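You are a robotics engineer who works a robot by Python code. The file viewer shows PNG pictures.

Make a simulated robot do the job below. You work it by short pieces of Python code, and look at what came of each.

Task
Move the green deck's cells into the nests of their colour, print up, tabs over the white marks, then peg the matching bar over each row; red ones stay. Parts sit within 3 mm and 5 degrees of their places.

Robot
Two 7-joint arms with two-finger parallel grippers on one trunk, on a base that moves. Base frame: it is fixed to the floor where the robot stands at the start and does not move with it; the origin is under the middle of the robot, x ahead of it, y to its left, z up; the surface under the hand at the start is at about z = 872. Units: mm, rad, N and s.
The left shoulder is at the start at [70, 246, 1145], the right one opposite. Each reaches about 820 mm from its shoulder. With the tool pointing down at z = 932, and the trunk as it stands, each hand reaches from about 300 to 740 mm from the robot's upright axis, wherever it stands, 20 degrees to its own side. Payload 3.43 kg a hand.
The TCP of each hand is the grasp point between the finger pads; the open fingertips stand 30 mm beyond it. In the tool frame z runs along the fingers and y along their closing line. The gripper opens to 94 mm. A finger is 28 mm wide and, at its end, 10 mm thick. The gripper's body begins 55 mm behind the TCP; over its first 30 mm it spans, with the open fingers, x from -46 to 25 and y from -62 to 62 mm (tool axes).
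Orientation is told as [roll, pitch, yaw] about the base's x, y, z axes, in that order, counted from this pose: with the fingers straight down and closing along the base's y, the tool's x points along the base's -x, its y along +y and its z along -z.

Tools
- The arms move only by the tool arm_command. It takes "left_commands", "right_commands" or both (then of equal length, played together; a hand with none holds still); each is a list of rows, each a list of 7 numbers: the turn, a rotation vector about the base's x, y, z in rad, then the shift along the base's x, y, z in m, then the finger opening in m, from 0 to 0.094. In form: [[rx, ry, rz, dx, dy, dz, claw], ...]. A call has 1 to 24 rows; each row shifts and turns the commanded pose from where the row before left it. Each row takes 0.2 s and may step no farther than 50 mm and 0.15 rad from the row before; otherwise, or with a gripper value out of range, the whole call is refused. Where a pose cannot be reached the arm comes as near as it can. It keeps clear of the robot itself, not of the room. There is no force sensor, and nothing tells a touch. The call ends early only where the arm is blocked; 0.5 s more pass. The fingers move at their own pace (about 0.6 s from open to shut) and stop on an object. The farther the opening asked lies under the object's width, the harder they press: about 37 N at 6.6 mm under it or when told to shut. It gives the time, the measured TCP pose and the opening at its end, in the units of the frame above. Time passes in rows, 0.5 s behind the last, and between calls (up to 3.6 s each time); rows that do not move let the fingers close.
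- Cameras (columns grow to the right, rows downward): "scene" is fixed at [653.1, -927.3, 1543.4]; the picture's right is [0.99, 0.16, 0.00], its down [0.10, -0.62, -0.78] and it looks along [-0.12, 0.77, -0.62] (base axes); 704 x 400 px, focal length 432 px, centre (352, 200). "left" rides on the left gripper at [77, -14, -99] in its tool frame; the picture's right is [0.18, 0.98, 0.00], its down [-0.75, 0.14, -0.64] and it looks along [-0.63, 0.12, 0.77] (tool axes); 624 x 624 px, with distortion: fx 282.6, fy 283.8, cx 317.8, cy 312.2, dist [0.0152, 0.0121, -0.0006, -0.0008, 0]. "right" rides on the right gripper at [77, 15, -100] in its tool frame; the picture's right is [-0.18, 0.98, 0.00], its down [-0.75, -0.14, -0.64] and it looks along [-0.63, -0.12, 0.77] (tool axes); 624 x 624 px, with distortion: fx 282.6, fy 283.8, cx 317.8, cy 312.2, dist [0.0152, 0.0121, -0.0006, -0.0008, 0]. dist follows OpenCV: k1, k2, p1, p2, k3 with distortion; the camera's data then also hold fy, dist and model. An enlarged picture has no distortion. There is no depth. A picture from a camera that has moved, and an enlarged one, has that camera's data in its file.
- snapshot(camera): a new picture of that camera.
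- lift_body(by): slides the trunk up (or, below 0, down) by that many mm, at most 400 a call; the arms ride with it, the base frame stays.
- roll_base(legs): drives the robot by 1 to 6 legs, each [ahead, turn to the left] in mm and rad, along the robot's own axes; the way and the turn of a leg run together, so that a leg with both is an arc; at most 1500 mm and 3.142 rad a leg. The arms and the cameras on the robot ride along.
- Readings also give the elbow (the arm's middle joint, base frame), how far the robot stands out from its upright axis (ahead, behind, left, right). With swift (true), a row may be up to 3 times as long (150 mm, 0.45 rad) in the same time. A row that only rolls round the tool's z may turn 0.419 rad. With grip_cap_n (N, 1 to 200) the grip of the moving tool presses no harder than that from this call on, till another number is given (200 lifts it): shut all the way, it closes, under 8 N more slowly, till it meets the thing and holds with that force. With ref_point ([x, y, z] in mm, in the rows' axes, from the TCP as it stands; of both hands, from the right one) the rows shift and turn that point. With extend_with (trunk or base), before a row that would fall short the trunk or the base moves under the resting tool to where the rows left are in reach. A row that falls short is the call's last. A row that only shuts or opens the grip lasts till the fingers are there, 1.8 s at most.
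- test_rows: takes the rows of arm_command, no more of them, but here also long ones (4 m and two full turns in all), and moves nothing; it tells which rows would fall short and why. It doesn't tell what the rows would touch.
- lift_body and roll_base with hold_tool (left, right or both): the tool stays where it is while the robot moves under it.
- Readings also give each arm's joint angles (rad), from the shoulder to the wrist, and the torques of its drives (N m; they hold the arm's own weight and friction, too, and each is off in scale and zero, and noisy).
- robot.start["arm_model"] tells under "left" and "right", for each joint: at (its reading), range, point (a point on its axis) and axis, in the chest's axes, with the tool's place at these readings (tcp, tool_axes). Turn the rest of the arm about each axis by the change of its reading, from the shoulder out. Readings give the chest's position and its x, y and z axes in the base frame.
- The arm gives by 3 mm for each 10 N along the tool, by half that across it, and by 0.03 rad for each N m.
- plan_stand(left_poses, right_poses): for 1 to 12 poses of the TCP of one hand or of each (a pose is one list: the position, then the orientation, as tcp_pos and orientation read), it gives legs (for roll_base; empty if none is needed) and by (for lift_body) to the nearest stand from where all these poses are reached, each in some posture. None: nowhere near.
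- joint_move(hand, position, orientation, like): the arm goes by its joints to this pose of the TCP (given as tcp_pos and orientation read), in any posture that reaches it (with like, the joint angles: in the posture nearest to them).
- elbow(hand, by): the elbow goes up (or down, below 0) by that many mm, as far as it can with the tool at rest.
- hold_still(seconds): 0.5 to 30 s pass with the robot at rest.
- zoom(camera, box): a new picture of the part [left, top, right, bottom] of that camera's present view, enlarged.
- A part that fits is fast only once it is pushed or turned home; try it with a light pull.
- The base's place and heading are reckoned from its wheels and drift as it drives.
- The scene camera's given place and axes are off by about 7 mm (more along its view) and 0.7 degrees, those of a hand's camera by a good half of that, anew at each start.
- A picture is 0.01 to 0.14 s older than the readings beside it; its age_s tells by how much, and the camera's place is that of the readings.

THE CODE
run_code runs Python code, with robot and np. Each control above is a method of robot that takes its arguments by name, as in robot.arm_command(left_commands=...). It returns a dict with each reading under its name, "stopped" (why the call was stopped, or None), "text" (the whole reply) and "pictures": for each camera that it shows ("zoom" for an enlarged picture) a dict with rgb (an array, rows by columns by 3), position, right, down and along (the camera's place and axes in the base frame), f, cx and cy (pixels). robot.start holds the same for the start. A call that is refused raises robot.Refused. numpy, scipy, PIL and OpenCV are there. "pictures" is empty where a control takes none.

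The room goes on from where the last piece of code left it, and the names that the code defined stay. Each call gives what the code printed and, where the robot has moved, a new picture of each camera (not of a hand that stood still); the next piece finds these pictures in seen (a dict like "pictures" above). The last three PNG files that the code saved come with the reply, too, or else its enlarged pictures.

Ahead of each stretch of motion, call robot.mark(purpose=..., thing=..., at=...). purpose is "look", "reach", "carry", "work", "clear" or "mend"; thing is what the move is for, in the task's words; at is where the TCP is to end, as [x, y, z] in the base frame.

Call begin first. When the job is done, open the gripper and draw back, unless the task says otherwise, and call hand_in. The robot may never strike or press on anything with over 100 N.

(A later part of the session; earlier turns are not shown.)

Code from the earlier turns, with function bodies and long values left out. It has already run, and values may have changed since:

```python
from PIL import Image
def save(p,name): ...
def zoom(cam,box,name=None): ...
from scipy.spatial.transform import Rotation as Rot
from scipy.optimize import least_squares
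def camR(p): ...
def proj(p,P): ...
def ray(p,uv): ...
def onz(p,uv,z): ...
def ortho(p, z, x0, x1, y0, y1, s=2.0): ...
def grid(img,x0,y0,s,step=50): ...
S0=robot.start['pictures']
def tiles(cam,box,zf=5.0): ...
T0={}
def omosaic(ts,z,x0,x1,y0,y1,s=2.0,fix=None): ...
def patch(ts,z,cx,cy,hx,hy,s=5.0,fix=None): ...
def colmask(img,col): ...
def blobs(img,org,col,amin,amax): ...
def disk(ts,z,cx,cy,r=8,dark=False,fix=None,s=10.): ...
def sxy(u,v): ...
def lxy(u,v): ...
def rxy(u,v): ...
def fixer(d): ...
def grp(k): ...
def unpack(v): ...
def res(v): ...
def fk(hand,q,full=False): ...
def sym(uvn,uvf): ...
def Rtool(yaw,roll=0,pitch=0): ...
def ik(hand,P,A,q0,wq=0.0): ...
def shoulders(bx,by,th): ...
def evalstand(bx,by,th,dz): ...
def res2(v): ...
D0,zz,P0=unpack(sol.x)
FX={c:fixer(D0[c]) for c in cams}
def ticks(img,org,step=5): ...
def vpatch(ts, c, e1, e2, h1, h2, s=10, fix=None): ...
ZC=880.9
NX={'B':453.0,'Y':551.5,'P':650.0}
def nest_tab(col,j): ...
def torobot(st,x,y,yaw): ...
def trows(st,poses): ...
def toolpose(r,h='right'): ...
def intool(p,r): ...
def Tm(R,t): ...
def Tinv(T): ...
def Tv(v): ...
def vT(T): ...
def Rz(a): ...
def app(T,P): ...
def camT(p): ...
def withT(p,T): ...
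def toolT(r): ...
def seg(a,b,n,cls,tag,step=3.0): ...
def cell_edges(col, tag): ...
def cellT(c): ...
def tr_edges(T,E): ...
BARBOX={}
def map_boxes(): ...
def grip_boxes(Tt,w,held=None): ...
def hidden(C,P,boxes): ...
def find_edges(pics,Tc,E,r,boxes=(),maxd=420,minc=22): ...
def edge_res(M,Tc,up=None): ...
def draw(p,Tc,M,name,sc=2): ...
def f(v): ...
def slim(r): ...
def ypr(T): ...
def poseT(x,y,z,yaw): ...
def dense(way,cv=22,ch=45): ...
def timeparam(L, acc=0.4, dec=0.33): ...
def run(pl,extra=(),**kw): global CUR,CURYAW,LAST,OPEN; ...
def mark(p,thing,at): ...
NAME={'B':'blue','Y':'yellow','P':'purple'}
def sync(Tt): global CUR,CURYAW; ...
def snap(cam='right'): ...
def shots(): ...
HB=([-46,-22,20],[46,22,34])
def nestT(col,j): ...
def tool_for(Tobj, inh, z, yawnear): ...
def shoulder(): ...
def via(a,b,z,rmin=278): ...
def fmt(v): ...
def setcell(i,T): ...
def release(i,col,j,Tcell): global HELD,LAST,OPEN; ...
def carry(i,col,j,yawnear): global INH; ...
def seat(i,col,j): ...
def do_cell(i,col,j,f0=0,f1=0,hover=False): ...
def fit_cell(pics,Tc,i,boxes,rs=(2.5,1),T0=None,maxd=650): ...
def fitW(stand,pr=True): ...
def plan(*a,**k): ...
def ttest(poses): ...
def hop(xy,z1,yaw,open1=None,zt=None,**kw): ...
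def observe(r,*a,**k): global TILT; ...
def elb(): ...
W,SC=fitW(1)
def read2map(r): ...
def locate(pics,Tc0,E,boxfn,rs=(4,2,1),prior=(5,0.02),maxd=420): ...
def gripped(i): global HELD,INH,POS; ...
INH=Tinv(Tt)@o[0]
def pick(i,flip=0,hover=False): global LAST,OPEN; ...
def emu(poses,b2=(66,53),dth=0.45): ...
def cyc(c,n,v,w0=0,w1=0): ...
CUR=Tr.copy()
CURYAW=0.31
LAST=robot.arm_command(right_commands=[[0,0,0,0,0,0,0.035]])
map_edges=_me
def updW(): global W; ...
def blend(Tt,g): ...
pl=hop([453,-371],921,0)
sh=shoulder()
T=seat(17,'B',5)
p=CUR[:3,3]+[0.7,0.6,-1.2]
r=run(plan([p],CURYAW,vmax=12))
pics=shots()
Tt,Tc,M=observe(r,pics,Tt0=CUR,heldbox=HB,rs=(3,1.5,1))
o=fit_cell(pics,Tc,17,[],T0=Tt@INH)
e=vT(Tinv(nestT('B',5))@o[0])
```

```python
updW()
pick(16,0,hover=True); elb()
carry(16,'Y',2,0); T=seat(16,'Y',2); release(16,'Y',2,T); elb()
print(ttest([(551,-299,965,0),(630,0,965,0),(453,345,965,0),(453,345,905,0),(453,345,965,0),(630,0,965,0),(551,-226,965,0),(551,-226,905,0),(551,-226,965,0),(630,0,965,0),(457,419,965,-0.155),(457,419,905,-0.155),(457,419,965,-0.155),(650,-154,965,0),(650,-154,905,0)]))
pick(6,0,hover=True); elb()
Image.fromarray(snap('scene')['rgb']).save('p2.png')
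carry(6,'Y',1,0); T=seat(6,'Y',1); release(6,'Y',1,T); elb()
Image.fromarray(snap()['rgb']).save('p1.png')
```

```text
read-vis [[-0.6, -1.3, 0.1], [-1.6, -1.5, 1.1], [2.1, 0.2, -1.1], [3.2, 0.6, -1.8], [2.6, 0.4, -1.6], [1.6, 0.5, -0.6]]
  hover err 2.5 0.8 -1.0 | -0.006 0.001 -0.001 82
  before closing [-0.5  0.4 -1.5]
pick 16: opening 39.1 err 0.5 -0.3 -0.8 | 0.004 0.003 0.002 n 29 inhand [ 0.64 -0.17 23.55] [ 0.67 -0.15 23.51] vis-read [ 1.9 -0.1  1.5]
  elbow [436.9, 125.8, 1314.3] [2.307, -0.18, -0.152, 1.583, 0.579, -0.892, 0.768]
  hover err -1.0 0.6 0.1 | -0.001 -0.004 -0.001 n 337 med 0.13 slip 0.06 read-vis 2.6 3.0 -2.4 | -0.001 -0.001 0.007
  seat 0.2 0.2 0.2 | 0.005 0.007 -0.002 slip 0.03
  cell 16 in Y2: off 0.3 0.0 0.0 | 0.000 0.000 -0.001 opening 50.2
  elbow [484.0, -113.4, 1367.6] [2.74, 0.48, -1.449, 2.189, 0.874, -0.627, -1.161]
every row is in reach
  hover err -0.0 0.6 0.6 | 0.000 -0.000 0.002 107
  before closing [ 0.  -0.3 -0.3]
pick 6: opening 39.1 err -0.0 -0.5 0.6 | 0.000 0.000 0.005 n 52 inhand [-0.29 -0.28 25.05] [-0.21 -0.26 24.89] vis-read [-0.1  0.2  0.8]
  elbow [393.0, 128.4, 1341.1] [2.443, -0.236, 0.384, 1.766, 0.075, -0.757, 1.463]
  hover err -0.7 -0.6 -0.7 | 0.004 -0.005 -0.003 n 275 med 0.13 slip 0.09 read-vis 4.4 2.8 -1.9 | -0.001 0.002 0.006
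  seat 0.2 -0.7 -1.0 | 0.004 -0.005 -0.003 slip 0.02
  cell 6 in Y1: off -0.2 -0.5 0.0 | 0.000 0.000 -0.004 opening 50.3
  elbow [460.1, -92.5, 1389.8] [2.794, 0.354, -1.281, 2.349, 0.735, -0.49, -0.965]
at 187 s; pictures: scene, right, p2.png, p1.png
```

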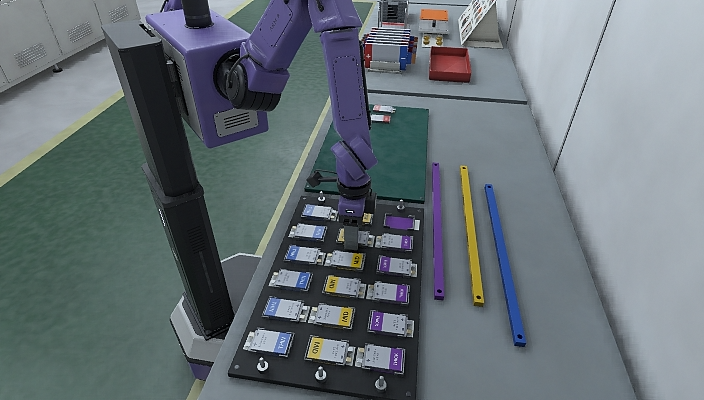

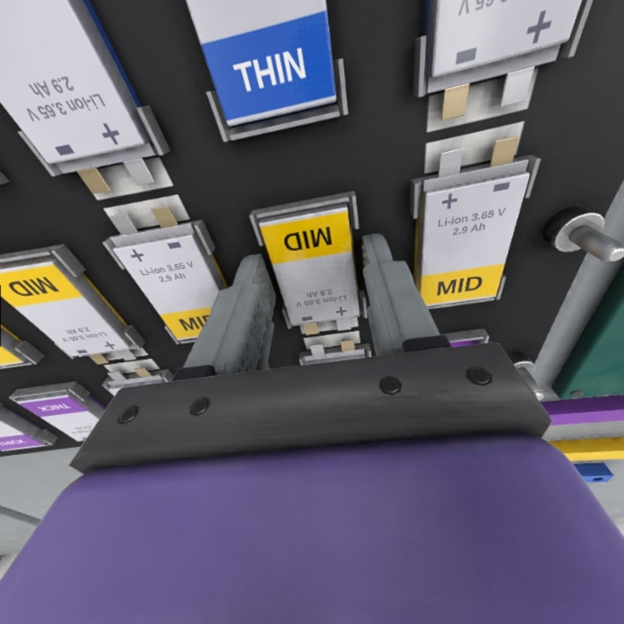

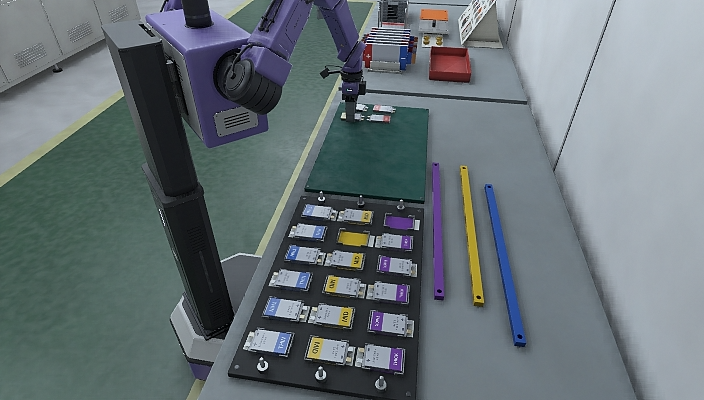

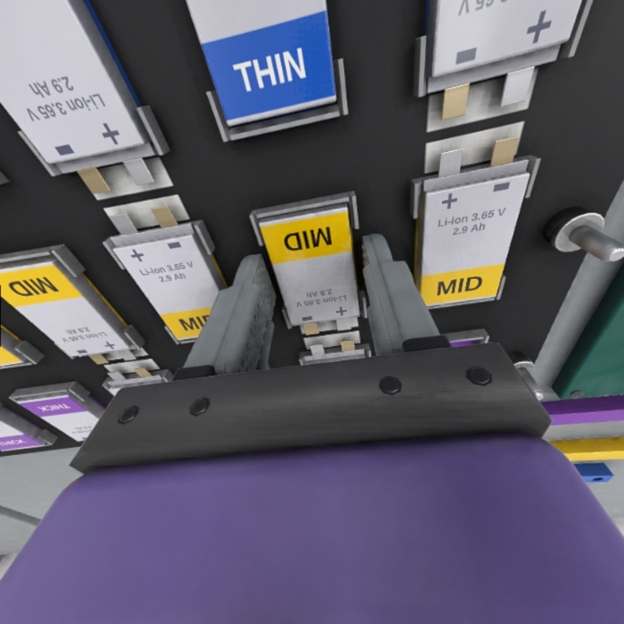

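```python
print(ttest([(551,-226,965,0),(640,-20,965,0),(457,419,965,-0.155),(457,419,905,-0.155),(457,419,965,-0.155),(650,-154,965,0),(650,-154,905,0),(650,-154,965,0),(738,-118,965,-1.55),(738,-118,893,-1.55),(738,-118,965,-1.55),(650,-335,965,-1.57),(650,-335,910,-1.57)]))
pick(7,0,hover=True); elb()
carry(7,'P',0,0); T=seat(7,'P',0); release(7,'P',0,T); elb()
ts=tiles('scene',[235,150,540,400],4.5)
Image.fromarray(grid(omosaic(ts,ZC,390,715,-590,-90,2.8,FX['scene']),390,-590,2.8)).save('p1.png')
Image.fromarray(snap()['rgb']).save('p2.png')
```

```text
every row is in reach
  hover err 1.4 1.7 0.0 | -0.005 0.005 0.004 73
  before closing [-2.3  0.1 -0.3]
pick 7: opening 39.3 err -1.0 -0.5 -0.5 | 0.004 -0.003 0.001 n 0 inhand [-0.5  -0.09 23.75] [-0.52 -0.09 23.79] vis-read [0. 0. 0.]
  elbow [414.3, 153.5, 1297.3] [2.239, -0.243, 0.461, 1.422, -0.042, -0.969, 1.862]
  hover err -0.9 -0.8 -0.2 | 0.001 -0.001 -0.006 n 188 med 0.15 slip 0.03 read-vis 2.1 2.5 -2.9 | -0.001 0.001 0.007
  seat -0.3 -0.5 0.1 | -0.002 0.001 0.002 slip 0.02
  cell 7 in P0: off -0.3 -0.4 0.0 | 0.000 0.000 0.001 opening 50.4
  elbow [481.5, -90.4, 1375.8] [2.765, 0.415, -0.939, 2.115, 0.304, -0.559, -0.229]
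at 198 s; pictures: scene, right, p1.png, p2.png
```

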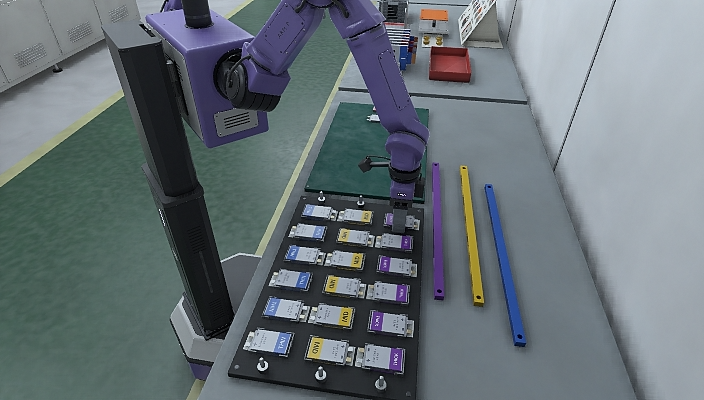

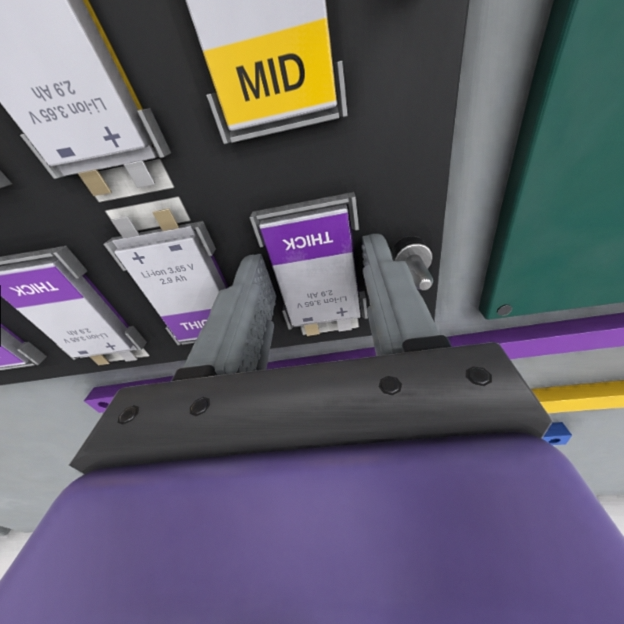

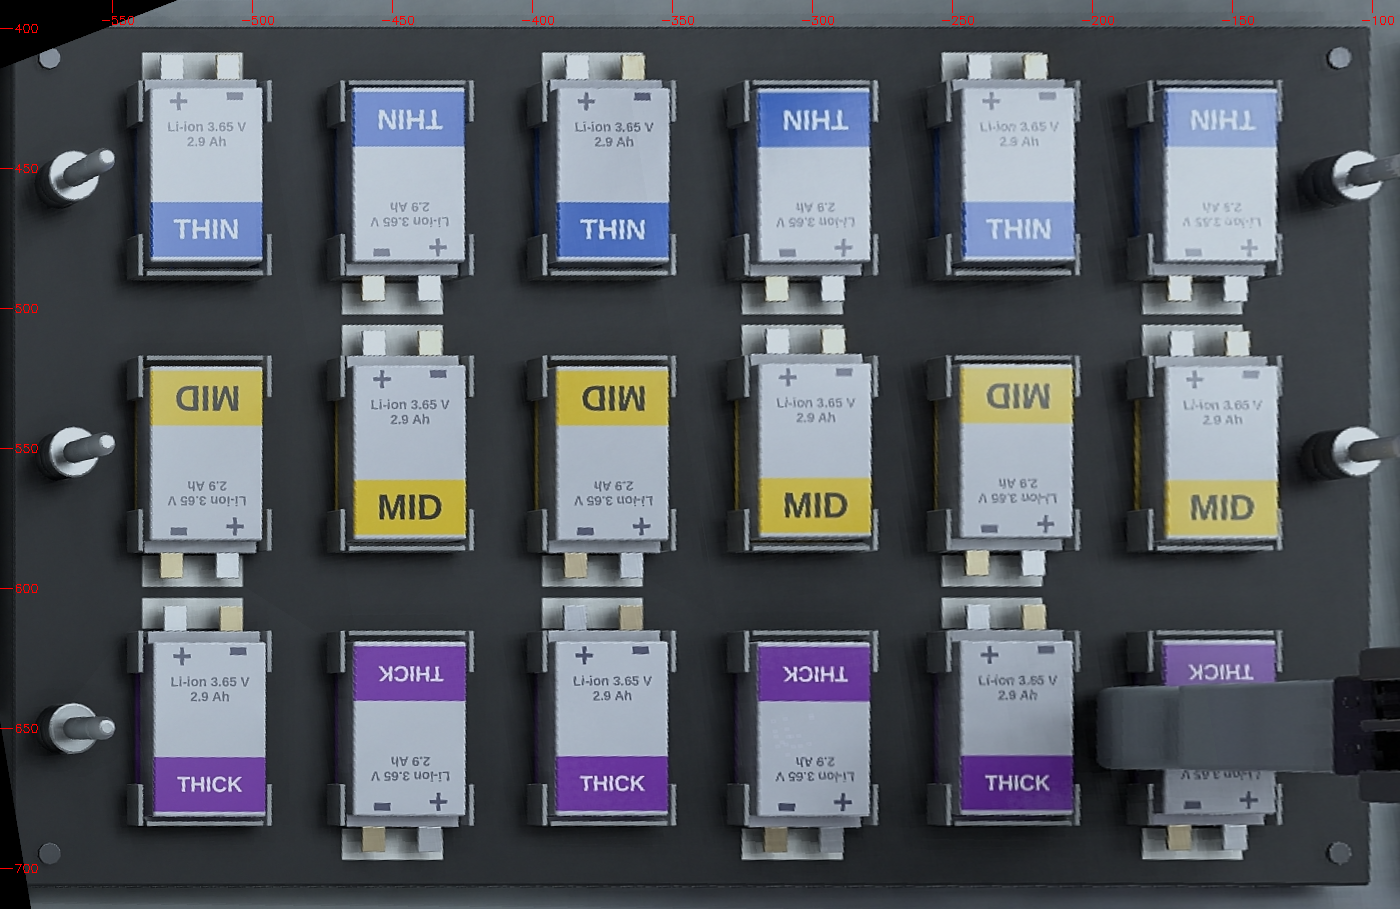

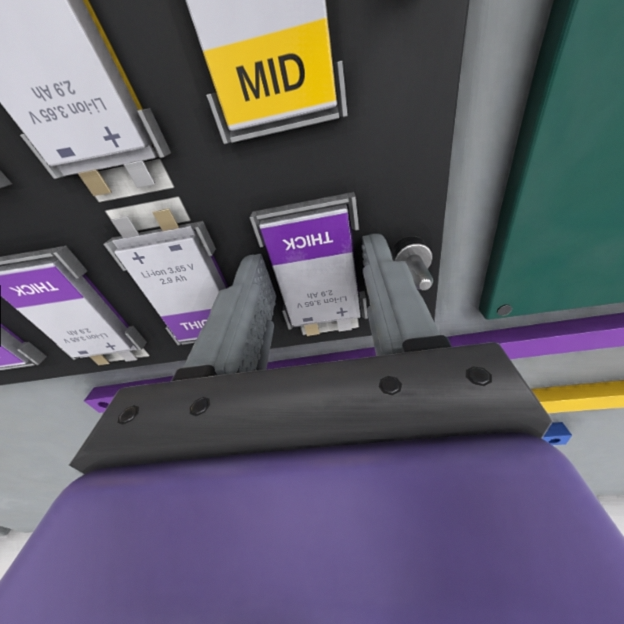

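```python
SCN=[snap('scene')]+ts
Ts0=camT(FX['scene'](S0['scene']))
mb=map_boxes()+grip_boxes(CUR,50)
Ts,Ms=locate(ts,Ts0,map_edges(),lambda T:mb,rs=(1.5,1),prior=(0.5,0.0005),maxd=1300)
print(vT(Tinv(Ts0)@Ts),len(Ms['e']),np.median(abs(Ms['e'])))
fs=FX['scene']
ZB=873.0; BAR={}
for col in 'PYB':
    h=[np.r_[disk(T0['scene'],ZB,*P0[f'h{col}{k}'][:2],7.5,dark=True,fix=fs)] for k in (0,1)]
    hn=[np.r_[disk(ts,ZB,*P0[f'h{col}{k}'][:2],7.5,dark=True,fix=fs)] for k in (0,1)]
    d=h[1][:2]-h[0][:2]; BAR[col]=dict(xy=(h[0][:2]+h[1][:2])/2,yaw=np.arctan2(d[1],d[0])-np.pi/2,L=np.linalg.norm(d))
    print(col,h,hn,BAR[col])
ims=[ticks(*patch(T0['scene'],ZB,*P0[k][:2],20,30,10,fs)) for k in ('hP0','hY0')]
ims2=[ticks(*patch(T0['left'],ZB,*P0[k][:2],20,30,10,FX['left'])) for k in ('hP1','hY1')]
Image.fromarray(np.vstack([np.hstack(ims),np.hstack(ims2)])).save('p1.png')
Image.fromarray(ticks(vpatch(T0['scene'],[744,-359,867],[1,0,0],[0,0,1],20,15,16,fs),(-882,724,16))).save('p2.png')
```

```text
[0.0349 1.2748 1.342  0.0013 0.0001 0.0001] 1124 0.15991899821547229
P [array([ 743.9711, -347.378 ,    9.4965]), array([733.7248, 110.3573,   9.4164])] [array([ 743.8032, -347.425 ,    9.469 ]), array([733.6259, 110.3314,   9.3893])] {'xy': array([ 738.8479, -118.5103]), 'yaw': np.float64(0.022381079109212054), 'L': np.float64(457.849957184681)}
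Y [array([ 820.0769, -350.328 ,    9.536 ]), array([811.113 , 107.4333,   9.3825])] [array([ 819.9428, -350.3016,    9.4999]), array([811.0951, 107.4571,   9.2809])] {'xy': array([ 815.5949, -121.4473]), 'yaw': np.float64(0.019579411375040046), 'L': np.float64(457.84905448214306)}
B [array([ 886.976 , -429.0497,    9.3805]), array([872.8845,  28.699 ,   9.392 ])] [array([ 886.9162, -429.0589,    9.442 ]), array([872.7696,  28.6646,   9.2973])] {'xy': array([ 879.9302, -200.1754]), 'yaw': np.float64(0.030774763327765742), 'L': np.float64(457.9655194718624)}
at 198 s; pictures: p1.png, p2.png
```

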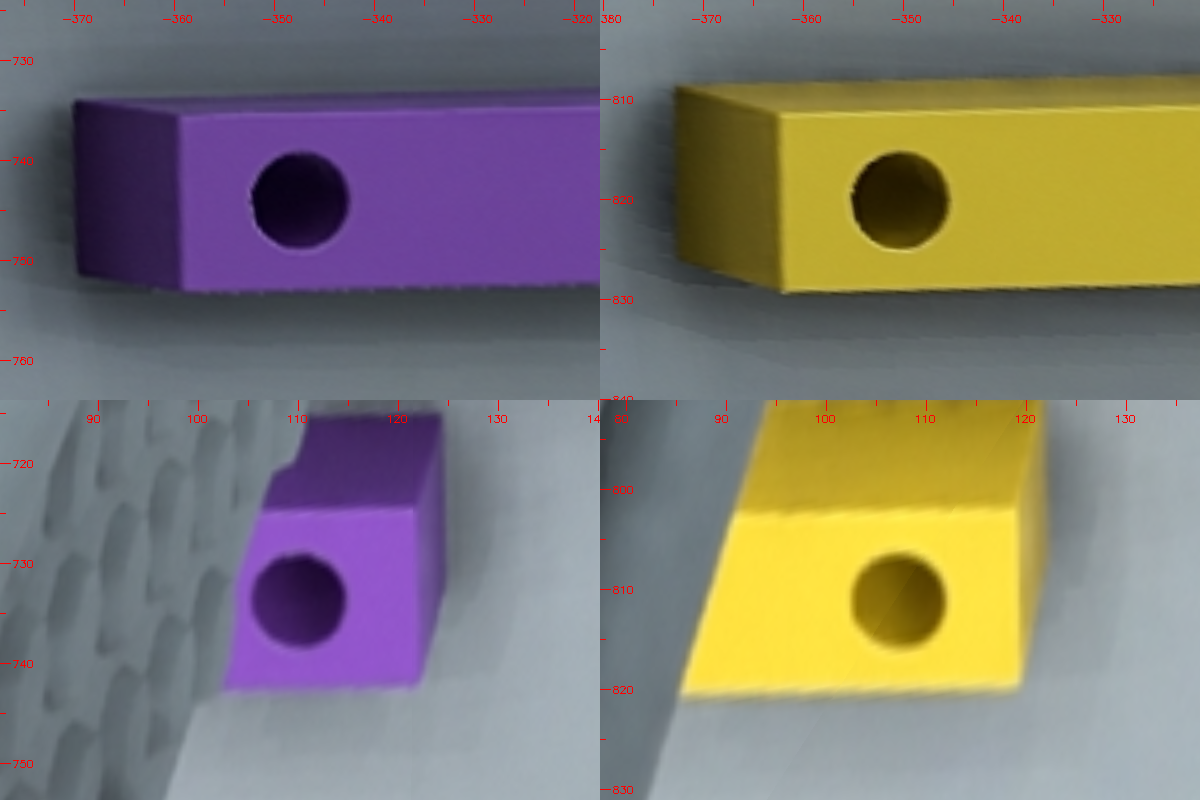

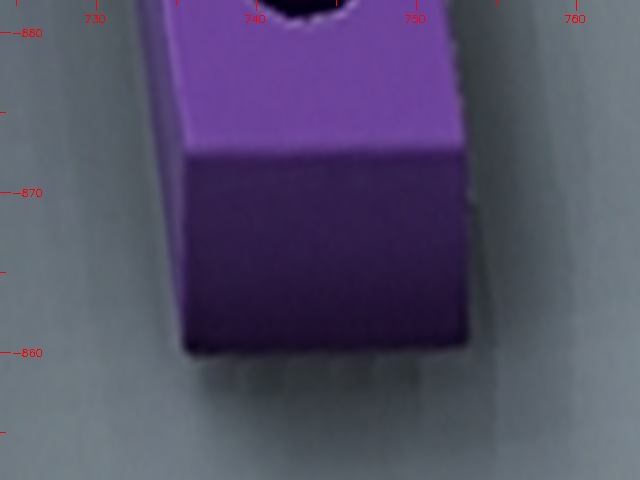

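```python
ZB=872.6; HBAR=12.3; ZGB=893.3; LH=228.9
for col in 'PYB':
    BAR[col]['xy']=BAR[col]['xy']+[0,0.3]
def barT(b,z=ZB): return Tm(Rz(b['yaw']+np.pi/2),[*b['xy'],z])     # x along the bar toward +y
for col in 'PYB': BARBOX[col]=(barT(BAR[col]),[-241,-9.5,-12],[241,9.5,-0.3])
print(ttest([(650,-154,965,0),(738,-118,965,-1.55),(738,-118,893,-1.55),(738,-118,965,-1.55),(650,-335,965,-1.57),(650,-335,910,-1.57),(650,-335,965,-1.57),(815,-121,965,-1.55),(815,-121,893,-1.55),(815,-121,965,-1.55),(551,-335,965,-1.57),(551,-335,910,-1.57),(551,-335,965,-1.57),(880,-200,965,-1.54),(880,-200,893,-1.54),(880,-200,965,-1.54),(453,-335,965,-1.57),(453,-335,910,-1.57),(453,-335,1000,-1.57)]))
b=BAR['P']; mark('reach','purple bar',[*b['xy'],ZGB])
pl=hop(b['xy'],ZGB+28,-np.pi/2+b['yaw'],32,ywin=(35,8),owin=(0.4,1)); print(np.c_[np.array(pl[0])[:,[2,6]],pl[4][1:]].round(3))
```

```text
every row is in reach
[[   0.       0.05   649.367 -154.16   918.642]
 [  -0.036    0.05   649.367 -154.16   942.641]
 [  -0.138    0.05   652.823 -152.771  953.837]
 [  -0.138    0.05   661.987 -149.09   960.538]
 [  -0.138    0.05   672.785 -144.752  963.612]
 [  -0.138    0.032  683.913 -140.281  964.819]
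 [  -0.138    0.032  695.1   -135.786  965.   ]
 [  -0.138    0.032  706.285 -131.293  964.699]
 [  -0.138    0.032  717.385 -126.833  963.236]
 [  -0.138    0.032  728.049 -122.549  959.686]
 [  -0.138    0.032  736.553 -119.132  952.103]
 [  -0.124    0.032  738.848 -118.21   941.707]
 [  -0.09     0.032  738.848 -118.21   933.868]
 [  -0.052    0.032  738.848 -118.21   927.954]
 [   0.       0.032  738.848 -118.21   921.3  ]]
at 198 s; pictures: scene
```

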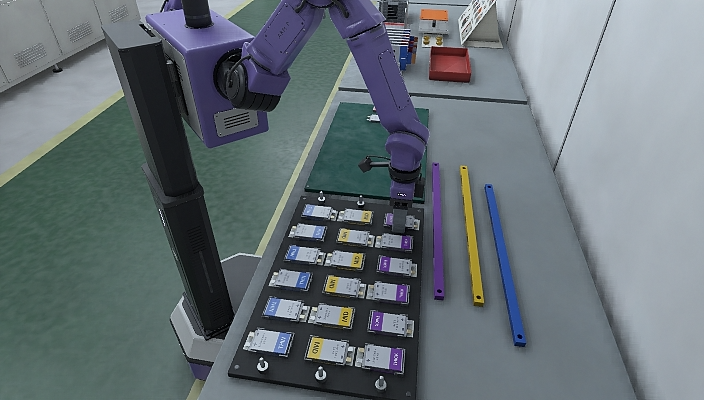

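```python
mark('reach','purple bar',[*b['xy'],ZGB])
r=run(pl); print(r['text'])
def bar_edges(col,x0=-130,x1=130,side=1):
    # bar frame; side=+1: the camera is on the bar's +y side
    return seg([x0,-9*side,0],[x1,-9*side,0],[0,-side,0],col,'far',2.5)+seg([x0,9*side,-HBAR],[x1,9*side,-HBAR],[0,side,0],col,'near',2.5)
def fit_bar(pics,Tc,col,T,boxes,free=(1,5),rs=(3,1.2),x0=-130,x1=130,sig={1:3,2:2,4:.02,5:.03}):
    free=list(free)
    for r_ in rs:
        Tcc=Tinv(T)@Tc; side=1 if Tcc[1,3]>0 else -1
        M=find_edges(pics,Tcc,bar_edges(col,x0,x1,side),r_,[(Tinv(T)@b[0],b[1],b[2]) for b in boxes],600,minc=15)
        def full(v): u=np.zeros(6); u[free]=v[:-1]; return u
        f=lambda v: np.r_[(edge_res(M,Tinv(Tv(full(v)))@Tcc)-v[-1])/M['s'],v[:-1]/[sig[k] for k in free],(v[-1]+0.1)/0.15]
        s=least_squares(f,np.zeros(len(free)+1),loss='cauchy',f_scale=2,x_scale=[sig[k] for k in free]+[1]); T=T@Tv(full(s.x))
    M['e']=edge_res(M,Tinv(T)@Tc); M['P']=app(T,M['P'])
    return T,M,s.x[-1]
pics=shots(); Tr=Tm(Rz(-vT(W)[5])@toolT(r)[:3,:3],read2map(r))
Tt,Tc,M=observe(r,pics,Tt0=CUR)
print(len(M['e']),np.median(abs(M['e'])),'\nvis',fmt(ypr(Tt)),'\ncmd',fmt(ypr(CUR)),'\nread',fmt(ypr(Tr)),np.sqrt(np.diag(M['cov'])))
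Tb,Mb,bias=fit_bar(pics,Tc,'P',barT(b),grip_boxes(Tt,32)); print('bar vs map',fmt(vT(Tinv(barT(b))@Tb)),bias,len(Mb['e']),np.median(abs(Mb['e']))); print((Tinv(Tt)@Tb).round(4))
M2=dict(P=np.r_[M['P'],Mb['P']],e=np.r_[M['e'],Mb['e']]); draw(pics[0],Tc,M2,'p1.png')
```

```text
clock: 201.6
left_tcp_pos: [285.8, 564.6, 1160.0]
left_orientation: [0.001, -0.001, 0.775]
left_gripper_width: 94.0
left_joint angles: [2.702, 0.527, 0.602, 1.611, -0.136, -1.737, 1.073]
left_joint torques: [12.9, -2.3, 5.33, -6.12, 0.01, 0.02, 0.08]
left_elbow: [-37.1, 468.7, 1369.2]
right_tcp_pos: [741.5, -116.7, 917.6]
right_orientation: [-0.001, -0.003, -1.544]
right_gripper_width: 32.1
right_joint angles: [2.361, 0.25, -0.906, 1.782, 0.916, -0.923, 1.21]
right_joint torques: [7.78, -5.64, -5.69, -4.06, 0.05, 0.06, -0.1]
right_elbow: [518.4, 8.5, 1327.6]
right joints allow a turn about the tool's z of: [1.92, -5.061]
trunk travel left (down, up): [-725.0, 115.0]
robot x, y, heading: [85.1, 60.3, 0.773]
stands out: [558.0, 272.0, 456.0, 640.0]
chest position: [83.4, 57.7, 1145.3]
chest axes: [[0.7149, 0.6993, -0.0002], [-0.6993, 0.7149, 0.0003], [0.0004, -0.0001, 1.0]]
105 0.1282301075757712 
vis 740.9 -118.1 921.2 | -0.001 -0.003 -1.550 
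cmd 738.8 -118.2 921.3 | 0.000 0.000 -1.548 
read 739.7 -118.9 920.0 | -0.001 -0.003 -1.547 [0.2752 0.2636 0.4125 0.0011 0.0016 0.0011]
bar vs map 0.0 -0.5 0.0 | 0.000 0.000 -0.000 -0.3379251002732161 131 0.3414934918228685
[[ 1.     -0.0018 -0.0029  0.1085]
 [-0.0018 -1.     -0.0006 -1.4814]
 [-0.0029  0.0006 -1.     48.5855]
 [ 0.      0.      0.      1.    ]]
at 202 s; pictures: scene, right, p1.png
```

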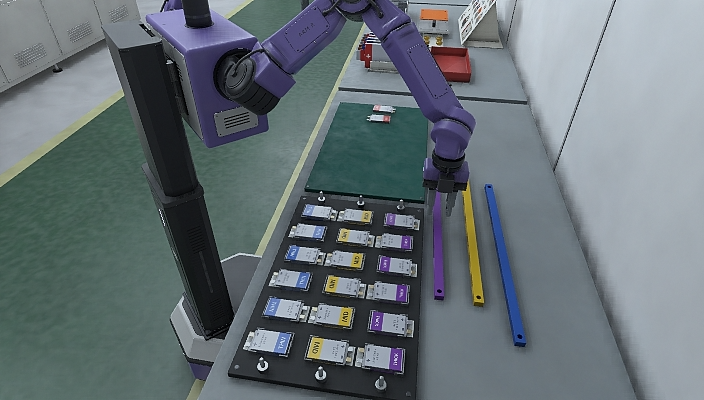

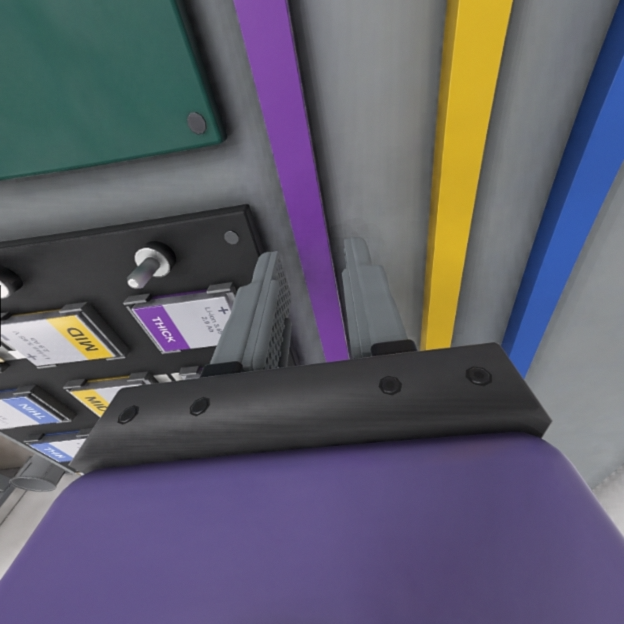

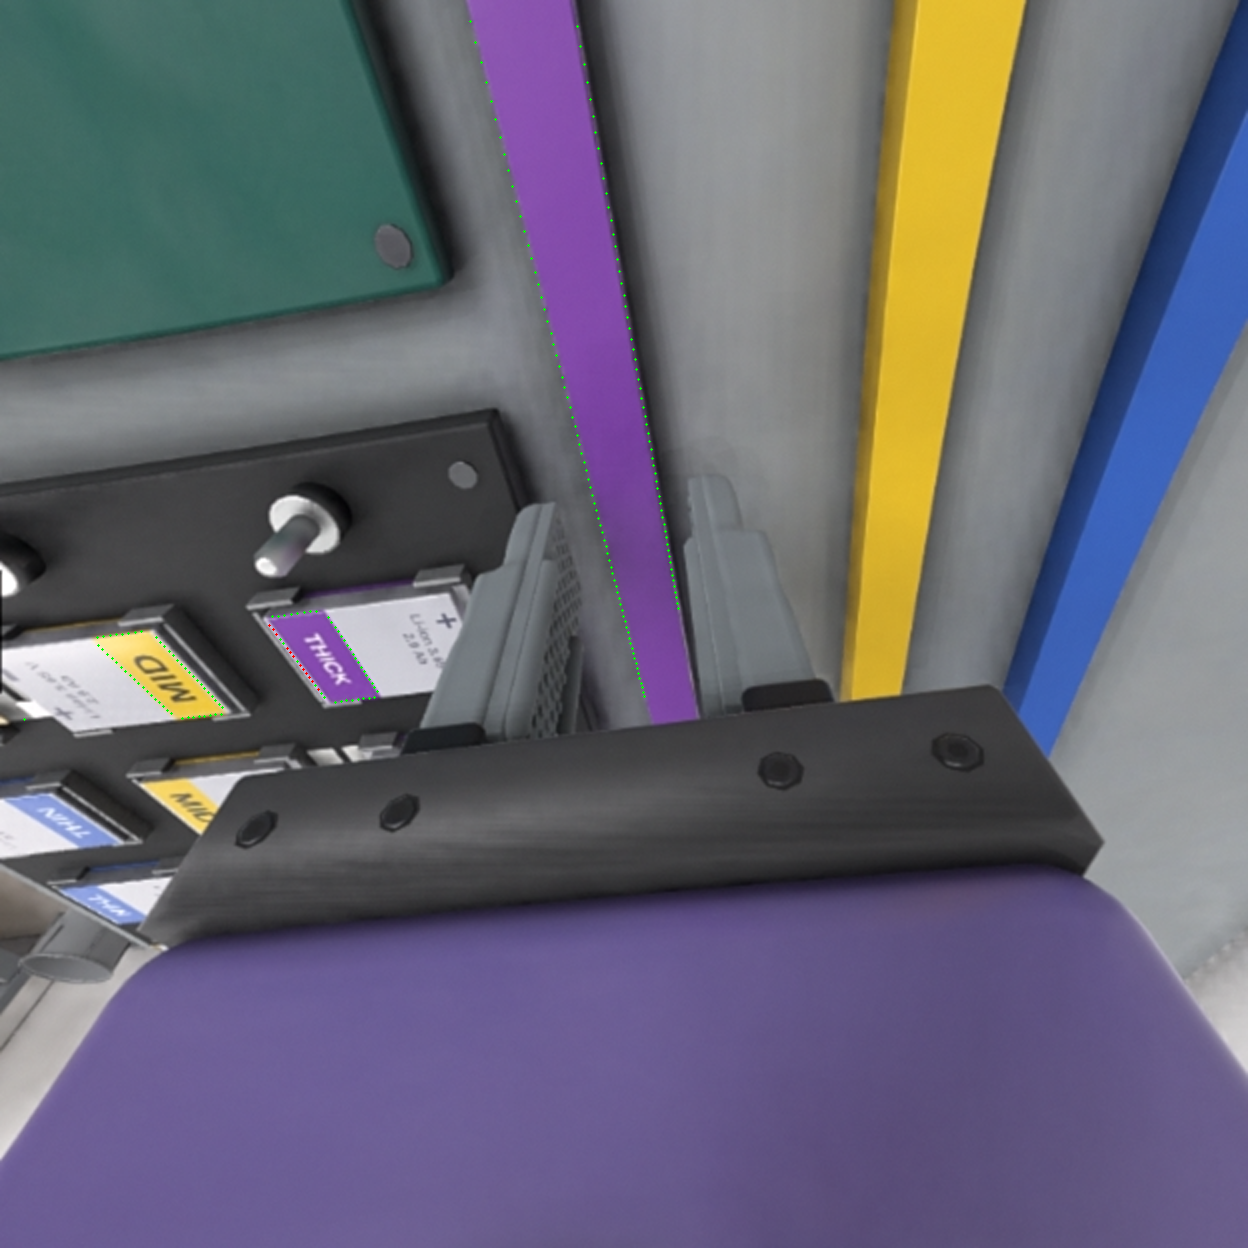

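```python
blend(Tt,0.6)
r=run(plan([[*b['xy'],ZGB+12],[*b['xy'],ZGB]],-np.pi/2+b['yaw'],32,vmax=18))
print(read2map(r).round(1),r['right_orientation'])
LAST=robot.arm_command(right_commands=[[0,0,0,0,0,0,0.010]]); OPEN=10.; r=LAST; print(r['stopped'],r['right_gripper_width'],read2map(r).round(1),r['right_orientation'])
def bar_edges(col,x0=-130,x1=130,side=1):
    return seg([x0,-9*side,0],[x1,-9*side,0],[0,-side,0],col,'far',2.5)+seg([x0,9*side,0],[x1,9*side,0],[0,side,0],col,'near',2.5)
def bshots(): return [snap(),zoom('right',[190,0,400,210]),zoom('right',[220,170,430,380])]
pics=bshots(); PG=pics
Tt,Tc,M=observe(r,pics,Tt0=CUR)
print(len(M['e']),np.median(abs(M['e'])),'\nvis',fmt(ypr(Tt)),'\ncmd',fmt(ypr(CUR)),np.sqrt(np.diag(M['cov'])))
Tb,Mb,bias=fit_bar(pics,Tc,'P',barT(b),grip_boxes(Tt,19)); print('bar vs map',fmt(vT(Tinv(barT(b))@Tb)),bias,len(Mb['e']),np.median(abs(Mb['e']))); print((Tinv(Tt)@Tb).round(4))
M2=dict(P=np.r_[M['P'],Mb['P']],e=np.r_[M['e'],Mb['e']]); draw(pics[0],Tc,M2,'p1.png')
def szoom(P,zf=6):
    u,v=proj(fs(S0['scene']),P); w,h=704/zf,400/zf
    l=min(max(u-w/2,0),704-w); t=min(max(v-h/2,0),400-h)
    return zoom('scene',[l,t,l+int(w),t+int(h)])
def hole(P,r=7.5):
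    z=szoom(P); return np.r_[disk([z],P[2],P[0],P[1],r,dark=True,fix=fs)],z
h0,z0=hole(app(barT(b),[-LH,0,0])); print(h0,app(barT(b),[-LH,0,0]))
Image.fromarray(szoom([*b['xy'],880])['rgb']).save('p2.png')
```

```text
[ 737.2 -120.   894.8] [-0.002, -0.002, -1.543]
None 17.2 [ 736.8 -118.1  894.3] [-0.002, -0.002, -1.542]
70 0.1042733766094972 
vis 738.4 -118.0 893.1 | -0.002 -0.002 -1.548 
cmd 738.8 -118.2 893.3 | 0.000 0.000 -1.548 [0.2856 0.254  0.5013 0.0011 0.0018 0.0013]
bar vs map 0.0 0.6 0.0 | 0.000 0.000 0.001 -0.0693465998374946 71 0.06633790938198203
[[ 1.     -0.0005 -0.002  -0.1998]
 [-0.0005 -1.     -0.0021 -0.1439]
 [-0.002   0.0021 -1.     20.4784]
 [ 0.      0.      0.      1.    ]]
[ 743.0306 -346.4525    9.5546] [ 743.9705 -347.053   872.6   ]
at 203 s; pictures: scene, right, p1.png, p2.png
```

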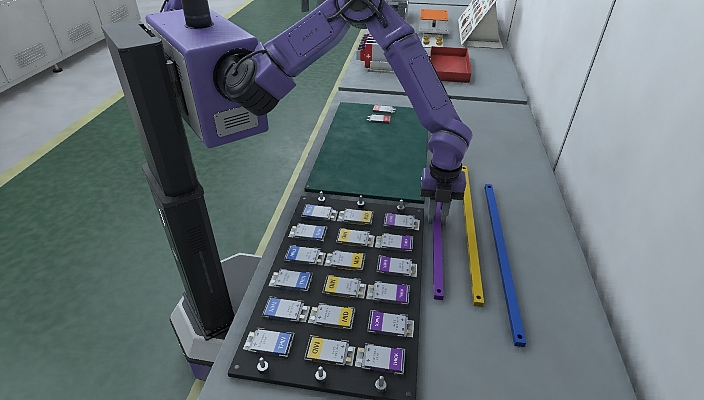

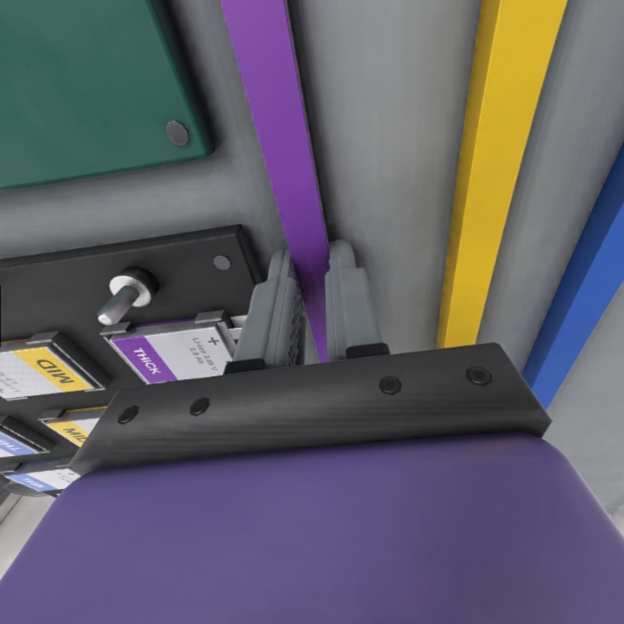

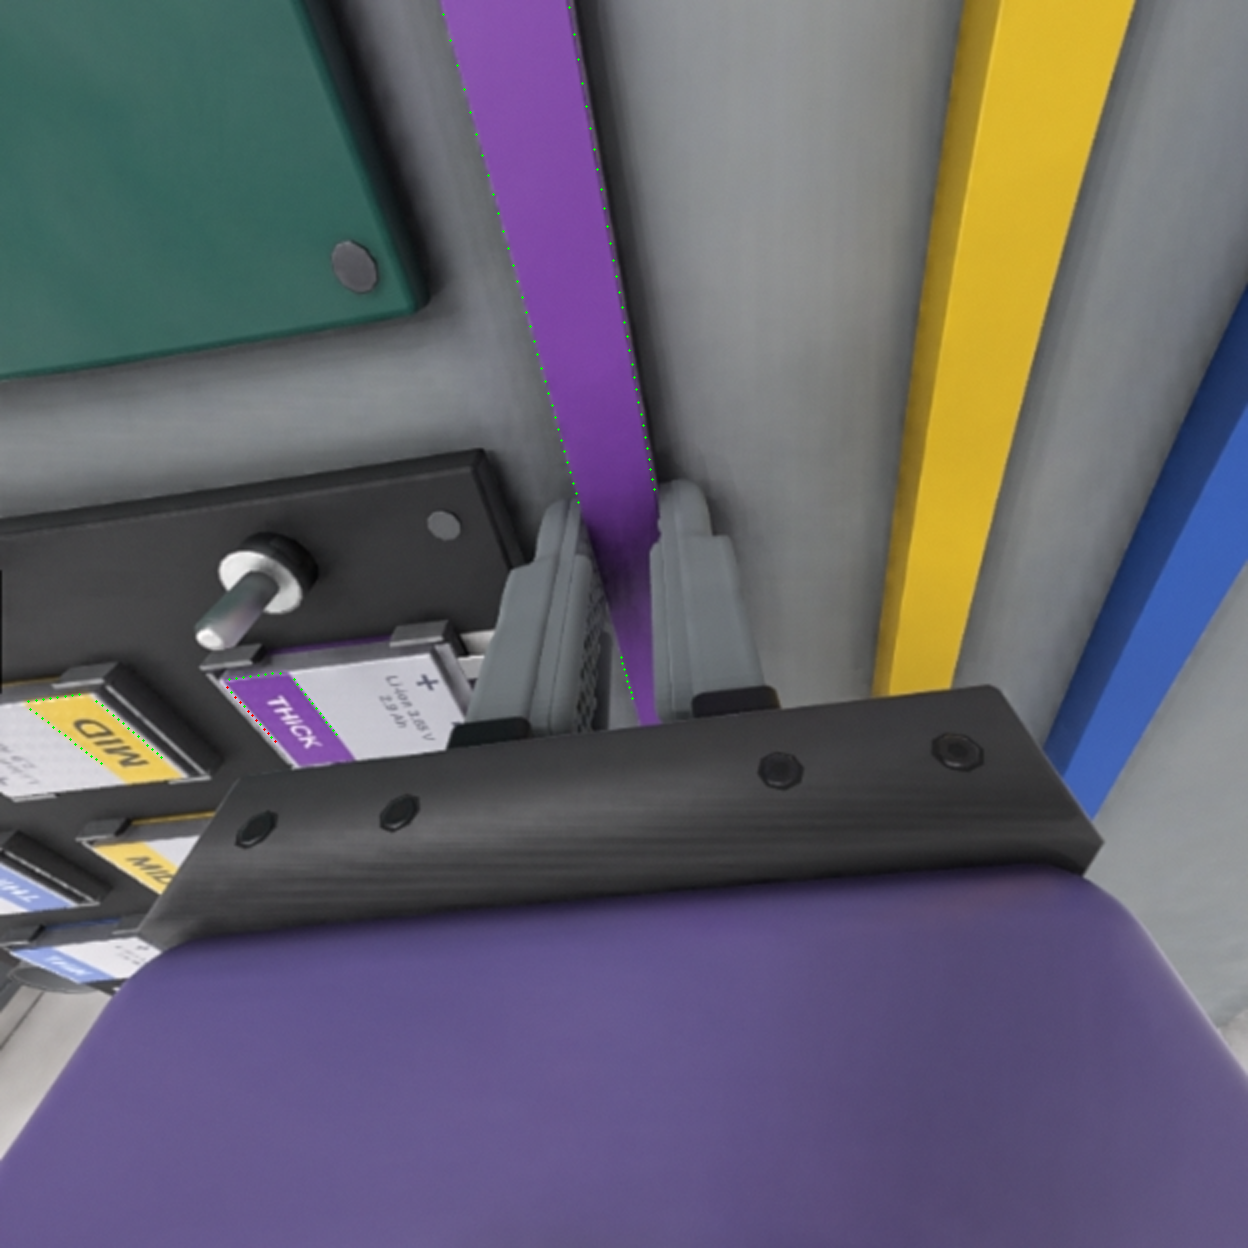

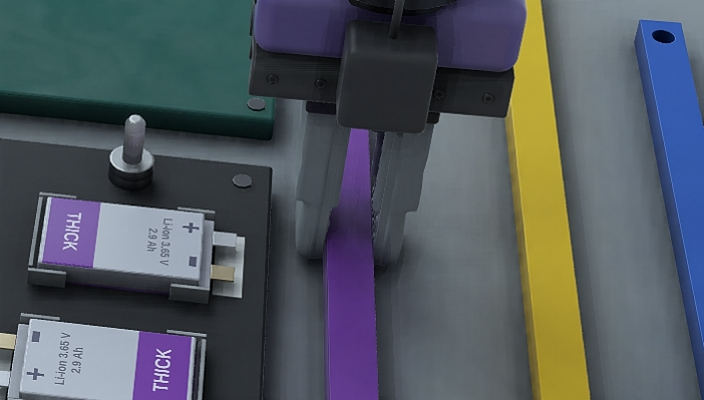

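```python
INB=Tinv(Tt)@Tb; INB[0,3]+=0.6
blend(Tt,0.5); del BARBOX['P']
ZS=893.5; PEGY=-334.8; BB=([-250,-12,18],[250,12,36])
def pegT(col,z=ZS): return Tm(Rz(np.pi/2),[NX[col]+0.1,PEGY,z])
def bar_tool(col,dz):
    T=pegT(col,ZS+dz)@Tinv(INB)
    # keep the bar level along its length; do not roll the hand for the cross tilt
    e=ypr(T); R=Rtool(e[5]); ax=R@INB[:3,0]; R=Rot.from_rotvec(np.cross(ax,[ax[0],ax[1],0])).as_matrix()@R
    return pegT(col,ZS+dz)[:3,3]-R@INB[:3,3],e[5],R
def bar_carry(col):
    p,yaw,R=bar_tool(col,28)
    mark('carry',NAME[col]+' bar',p-[0,0,28])
    return run(hop(p[:2],p[2],yaw,zt=972,R1=R,vmax=36,acc=0.3,dec=0.2))
def bar_look(col,name=None):
    global INB
    pics=bshots(); Tt,Tc,M=observe(LAST,pics,Tt0=CUR,heldbox=BB)
    Tb,Mb,bias=fit_bar(pics,Tc,col,Tt@INB,grip_boxes(Tt,19),rs=(1.5,1)); I2=Tinv(Tt)@Tb
    print('tool',fmt(ypr(Tt)),'n',len(M['e']),'med',round(np.median(abs(M['e'])),2),'\ncmd ',fmt(ypr(CUR)),'\nin-hand change',fmt(vT(Tinv(INB)@I2)),'bias',round(bias,2),len(Mb['e']))
    out=[]
    for sg in (-1,1):
        h=app(Tt@INB,[sg*LH,0,0]); peg=app(pegT(col),[sg*LH,0,0])
        try: hs,z=hole(h)
        except Exception as e: hs,z=np.full(3,np.nan),szoom(h)
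        print(' end',sg,'by hand cam',(h-peg).round(2),'by scene',(hs[:2]-peg[:2]).round(2),'dia',round(hs[2],2)); out.append((h,hs,z))
    if name:
        draw(pics[0],Tc,dict(P=np.r_[M['P'],Mb['P']],e=np.r_[M['e'],Mb['e']]),'p1.png')
        Image.fromarray(np.vstack([o[2]['rgb'] for o in out[::-1]])).save('p2.png')
    return Tt,out
r=bar_carry('P'); print(r['right_gripper_width'],r['right_orientation'])
Tt,out=bar_look('P',True)
```

```text
17.2 [0.003, 0.002, -1.564]
tool 648.9 -335.5 940.9 | 0.004 -0.004 -1.573 n 234 med 0.13 
cmd  650.2 -335.2 942.0 | 0.000 -0.002 -1.571 
in-hand change -0.0 -0.1 -0.0 | -0.000 -0.000 -0.001 bias 0.1 63
 end -1 by hand cam [-1.51 -0.42 27.3 ] by scene [-1.23 -1.39] dia 9.51
 end 1 by hand cam [-0.92 -0.42 26.58] by scene [-2.33 -3.55] dia 11.78
at 206 s; pictures: scene, right, p1.png, p2.png
```

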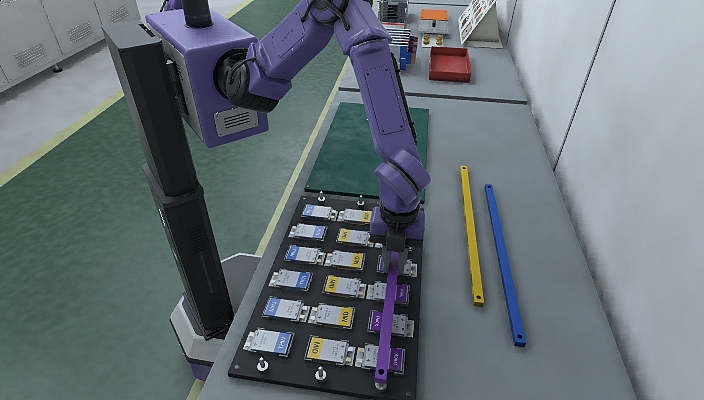

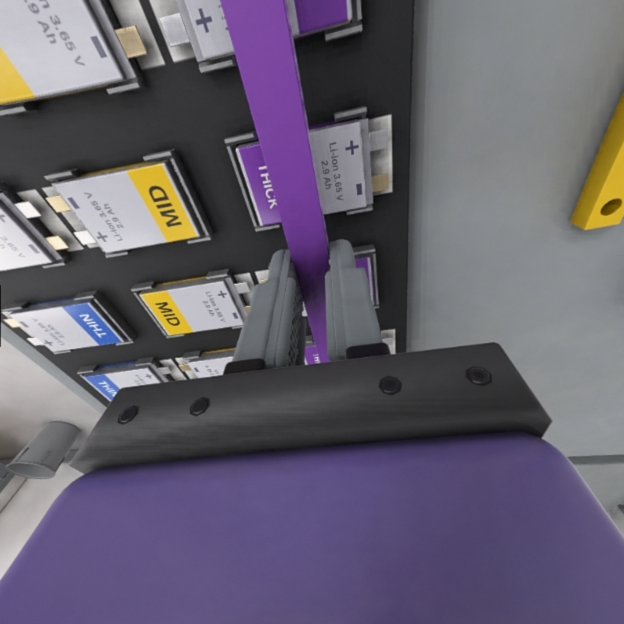

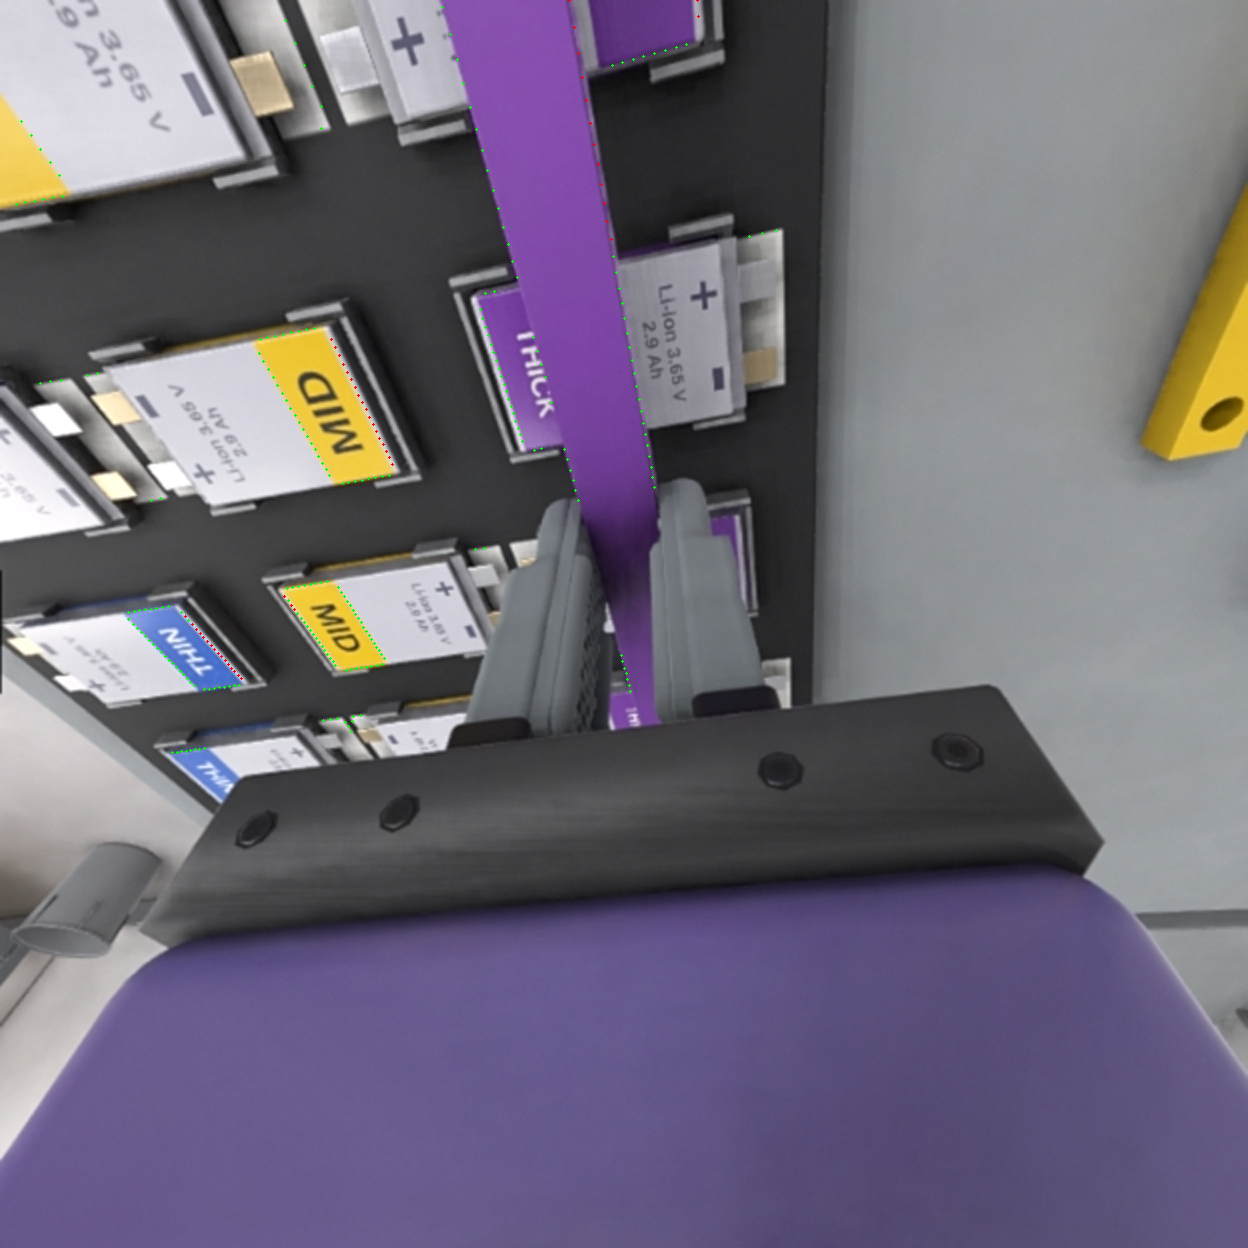

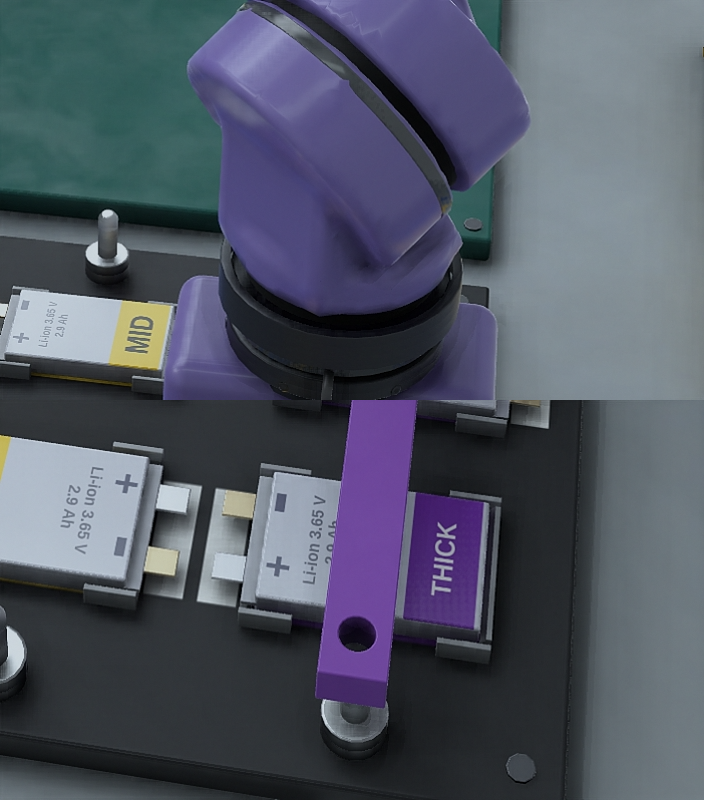

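```python
INB[0,3]+=-0.45
blend(Tt,0.7)
p,yaw,R=bar_tool('P',12)
r=run(plan([p+[0,0,12],p],yaw,vmax=5.5,R1=R,ywin=(0.1,10),acc=0.6,dec=0.5)); print(r['right_orientation'],r['right_joint torques'])
Tt,out=bar_look('P',True)
```

```text
[0.003, 0.002, -1.564] [3.46, -11.9, -5.57, -4.34, 0.03, 0.03, -0.14]
tool 649.8 -334.4 926.1 | 0.004 -0.001 -1.573 n 208 med 0.16 
cmd  650.2 -334.7 926.0 | 0.000 -0.002 -1.571 
in-hand change 0.0 -0.0 -0.0 | -0.000 0.000 -0.000 bias -0.01 58
 end -1 by hand cam [-0.69  0.31 11.75] by scene [-0.6   1.02] dia 9.11
 end 1 by hand cam [-0.05  0.31 12.42] by scene [2.17 3.07] dia 11.53
at 208 s; pictures: scene, right, p1.png, p2.png
```

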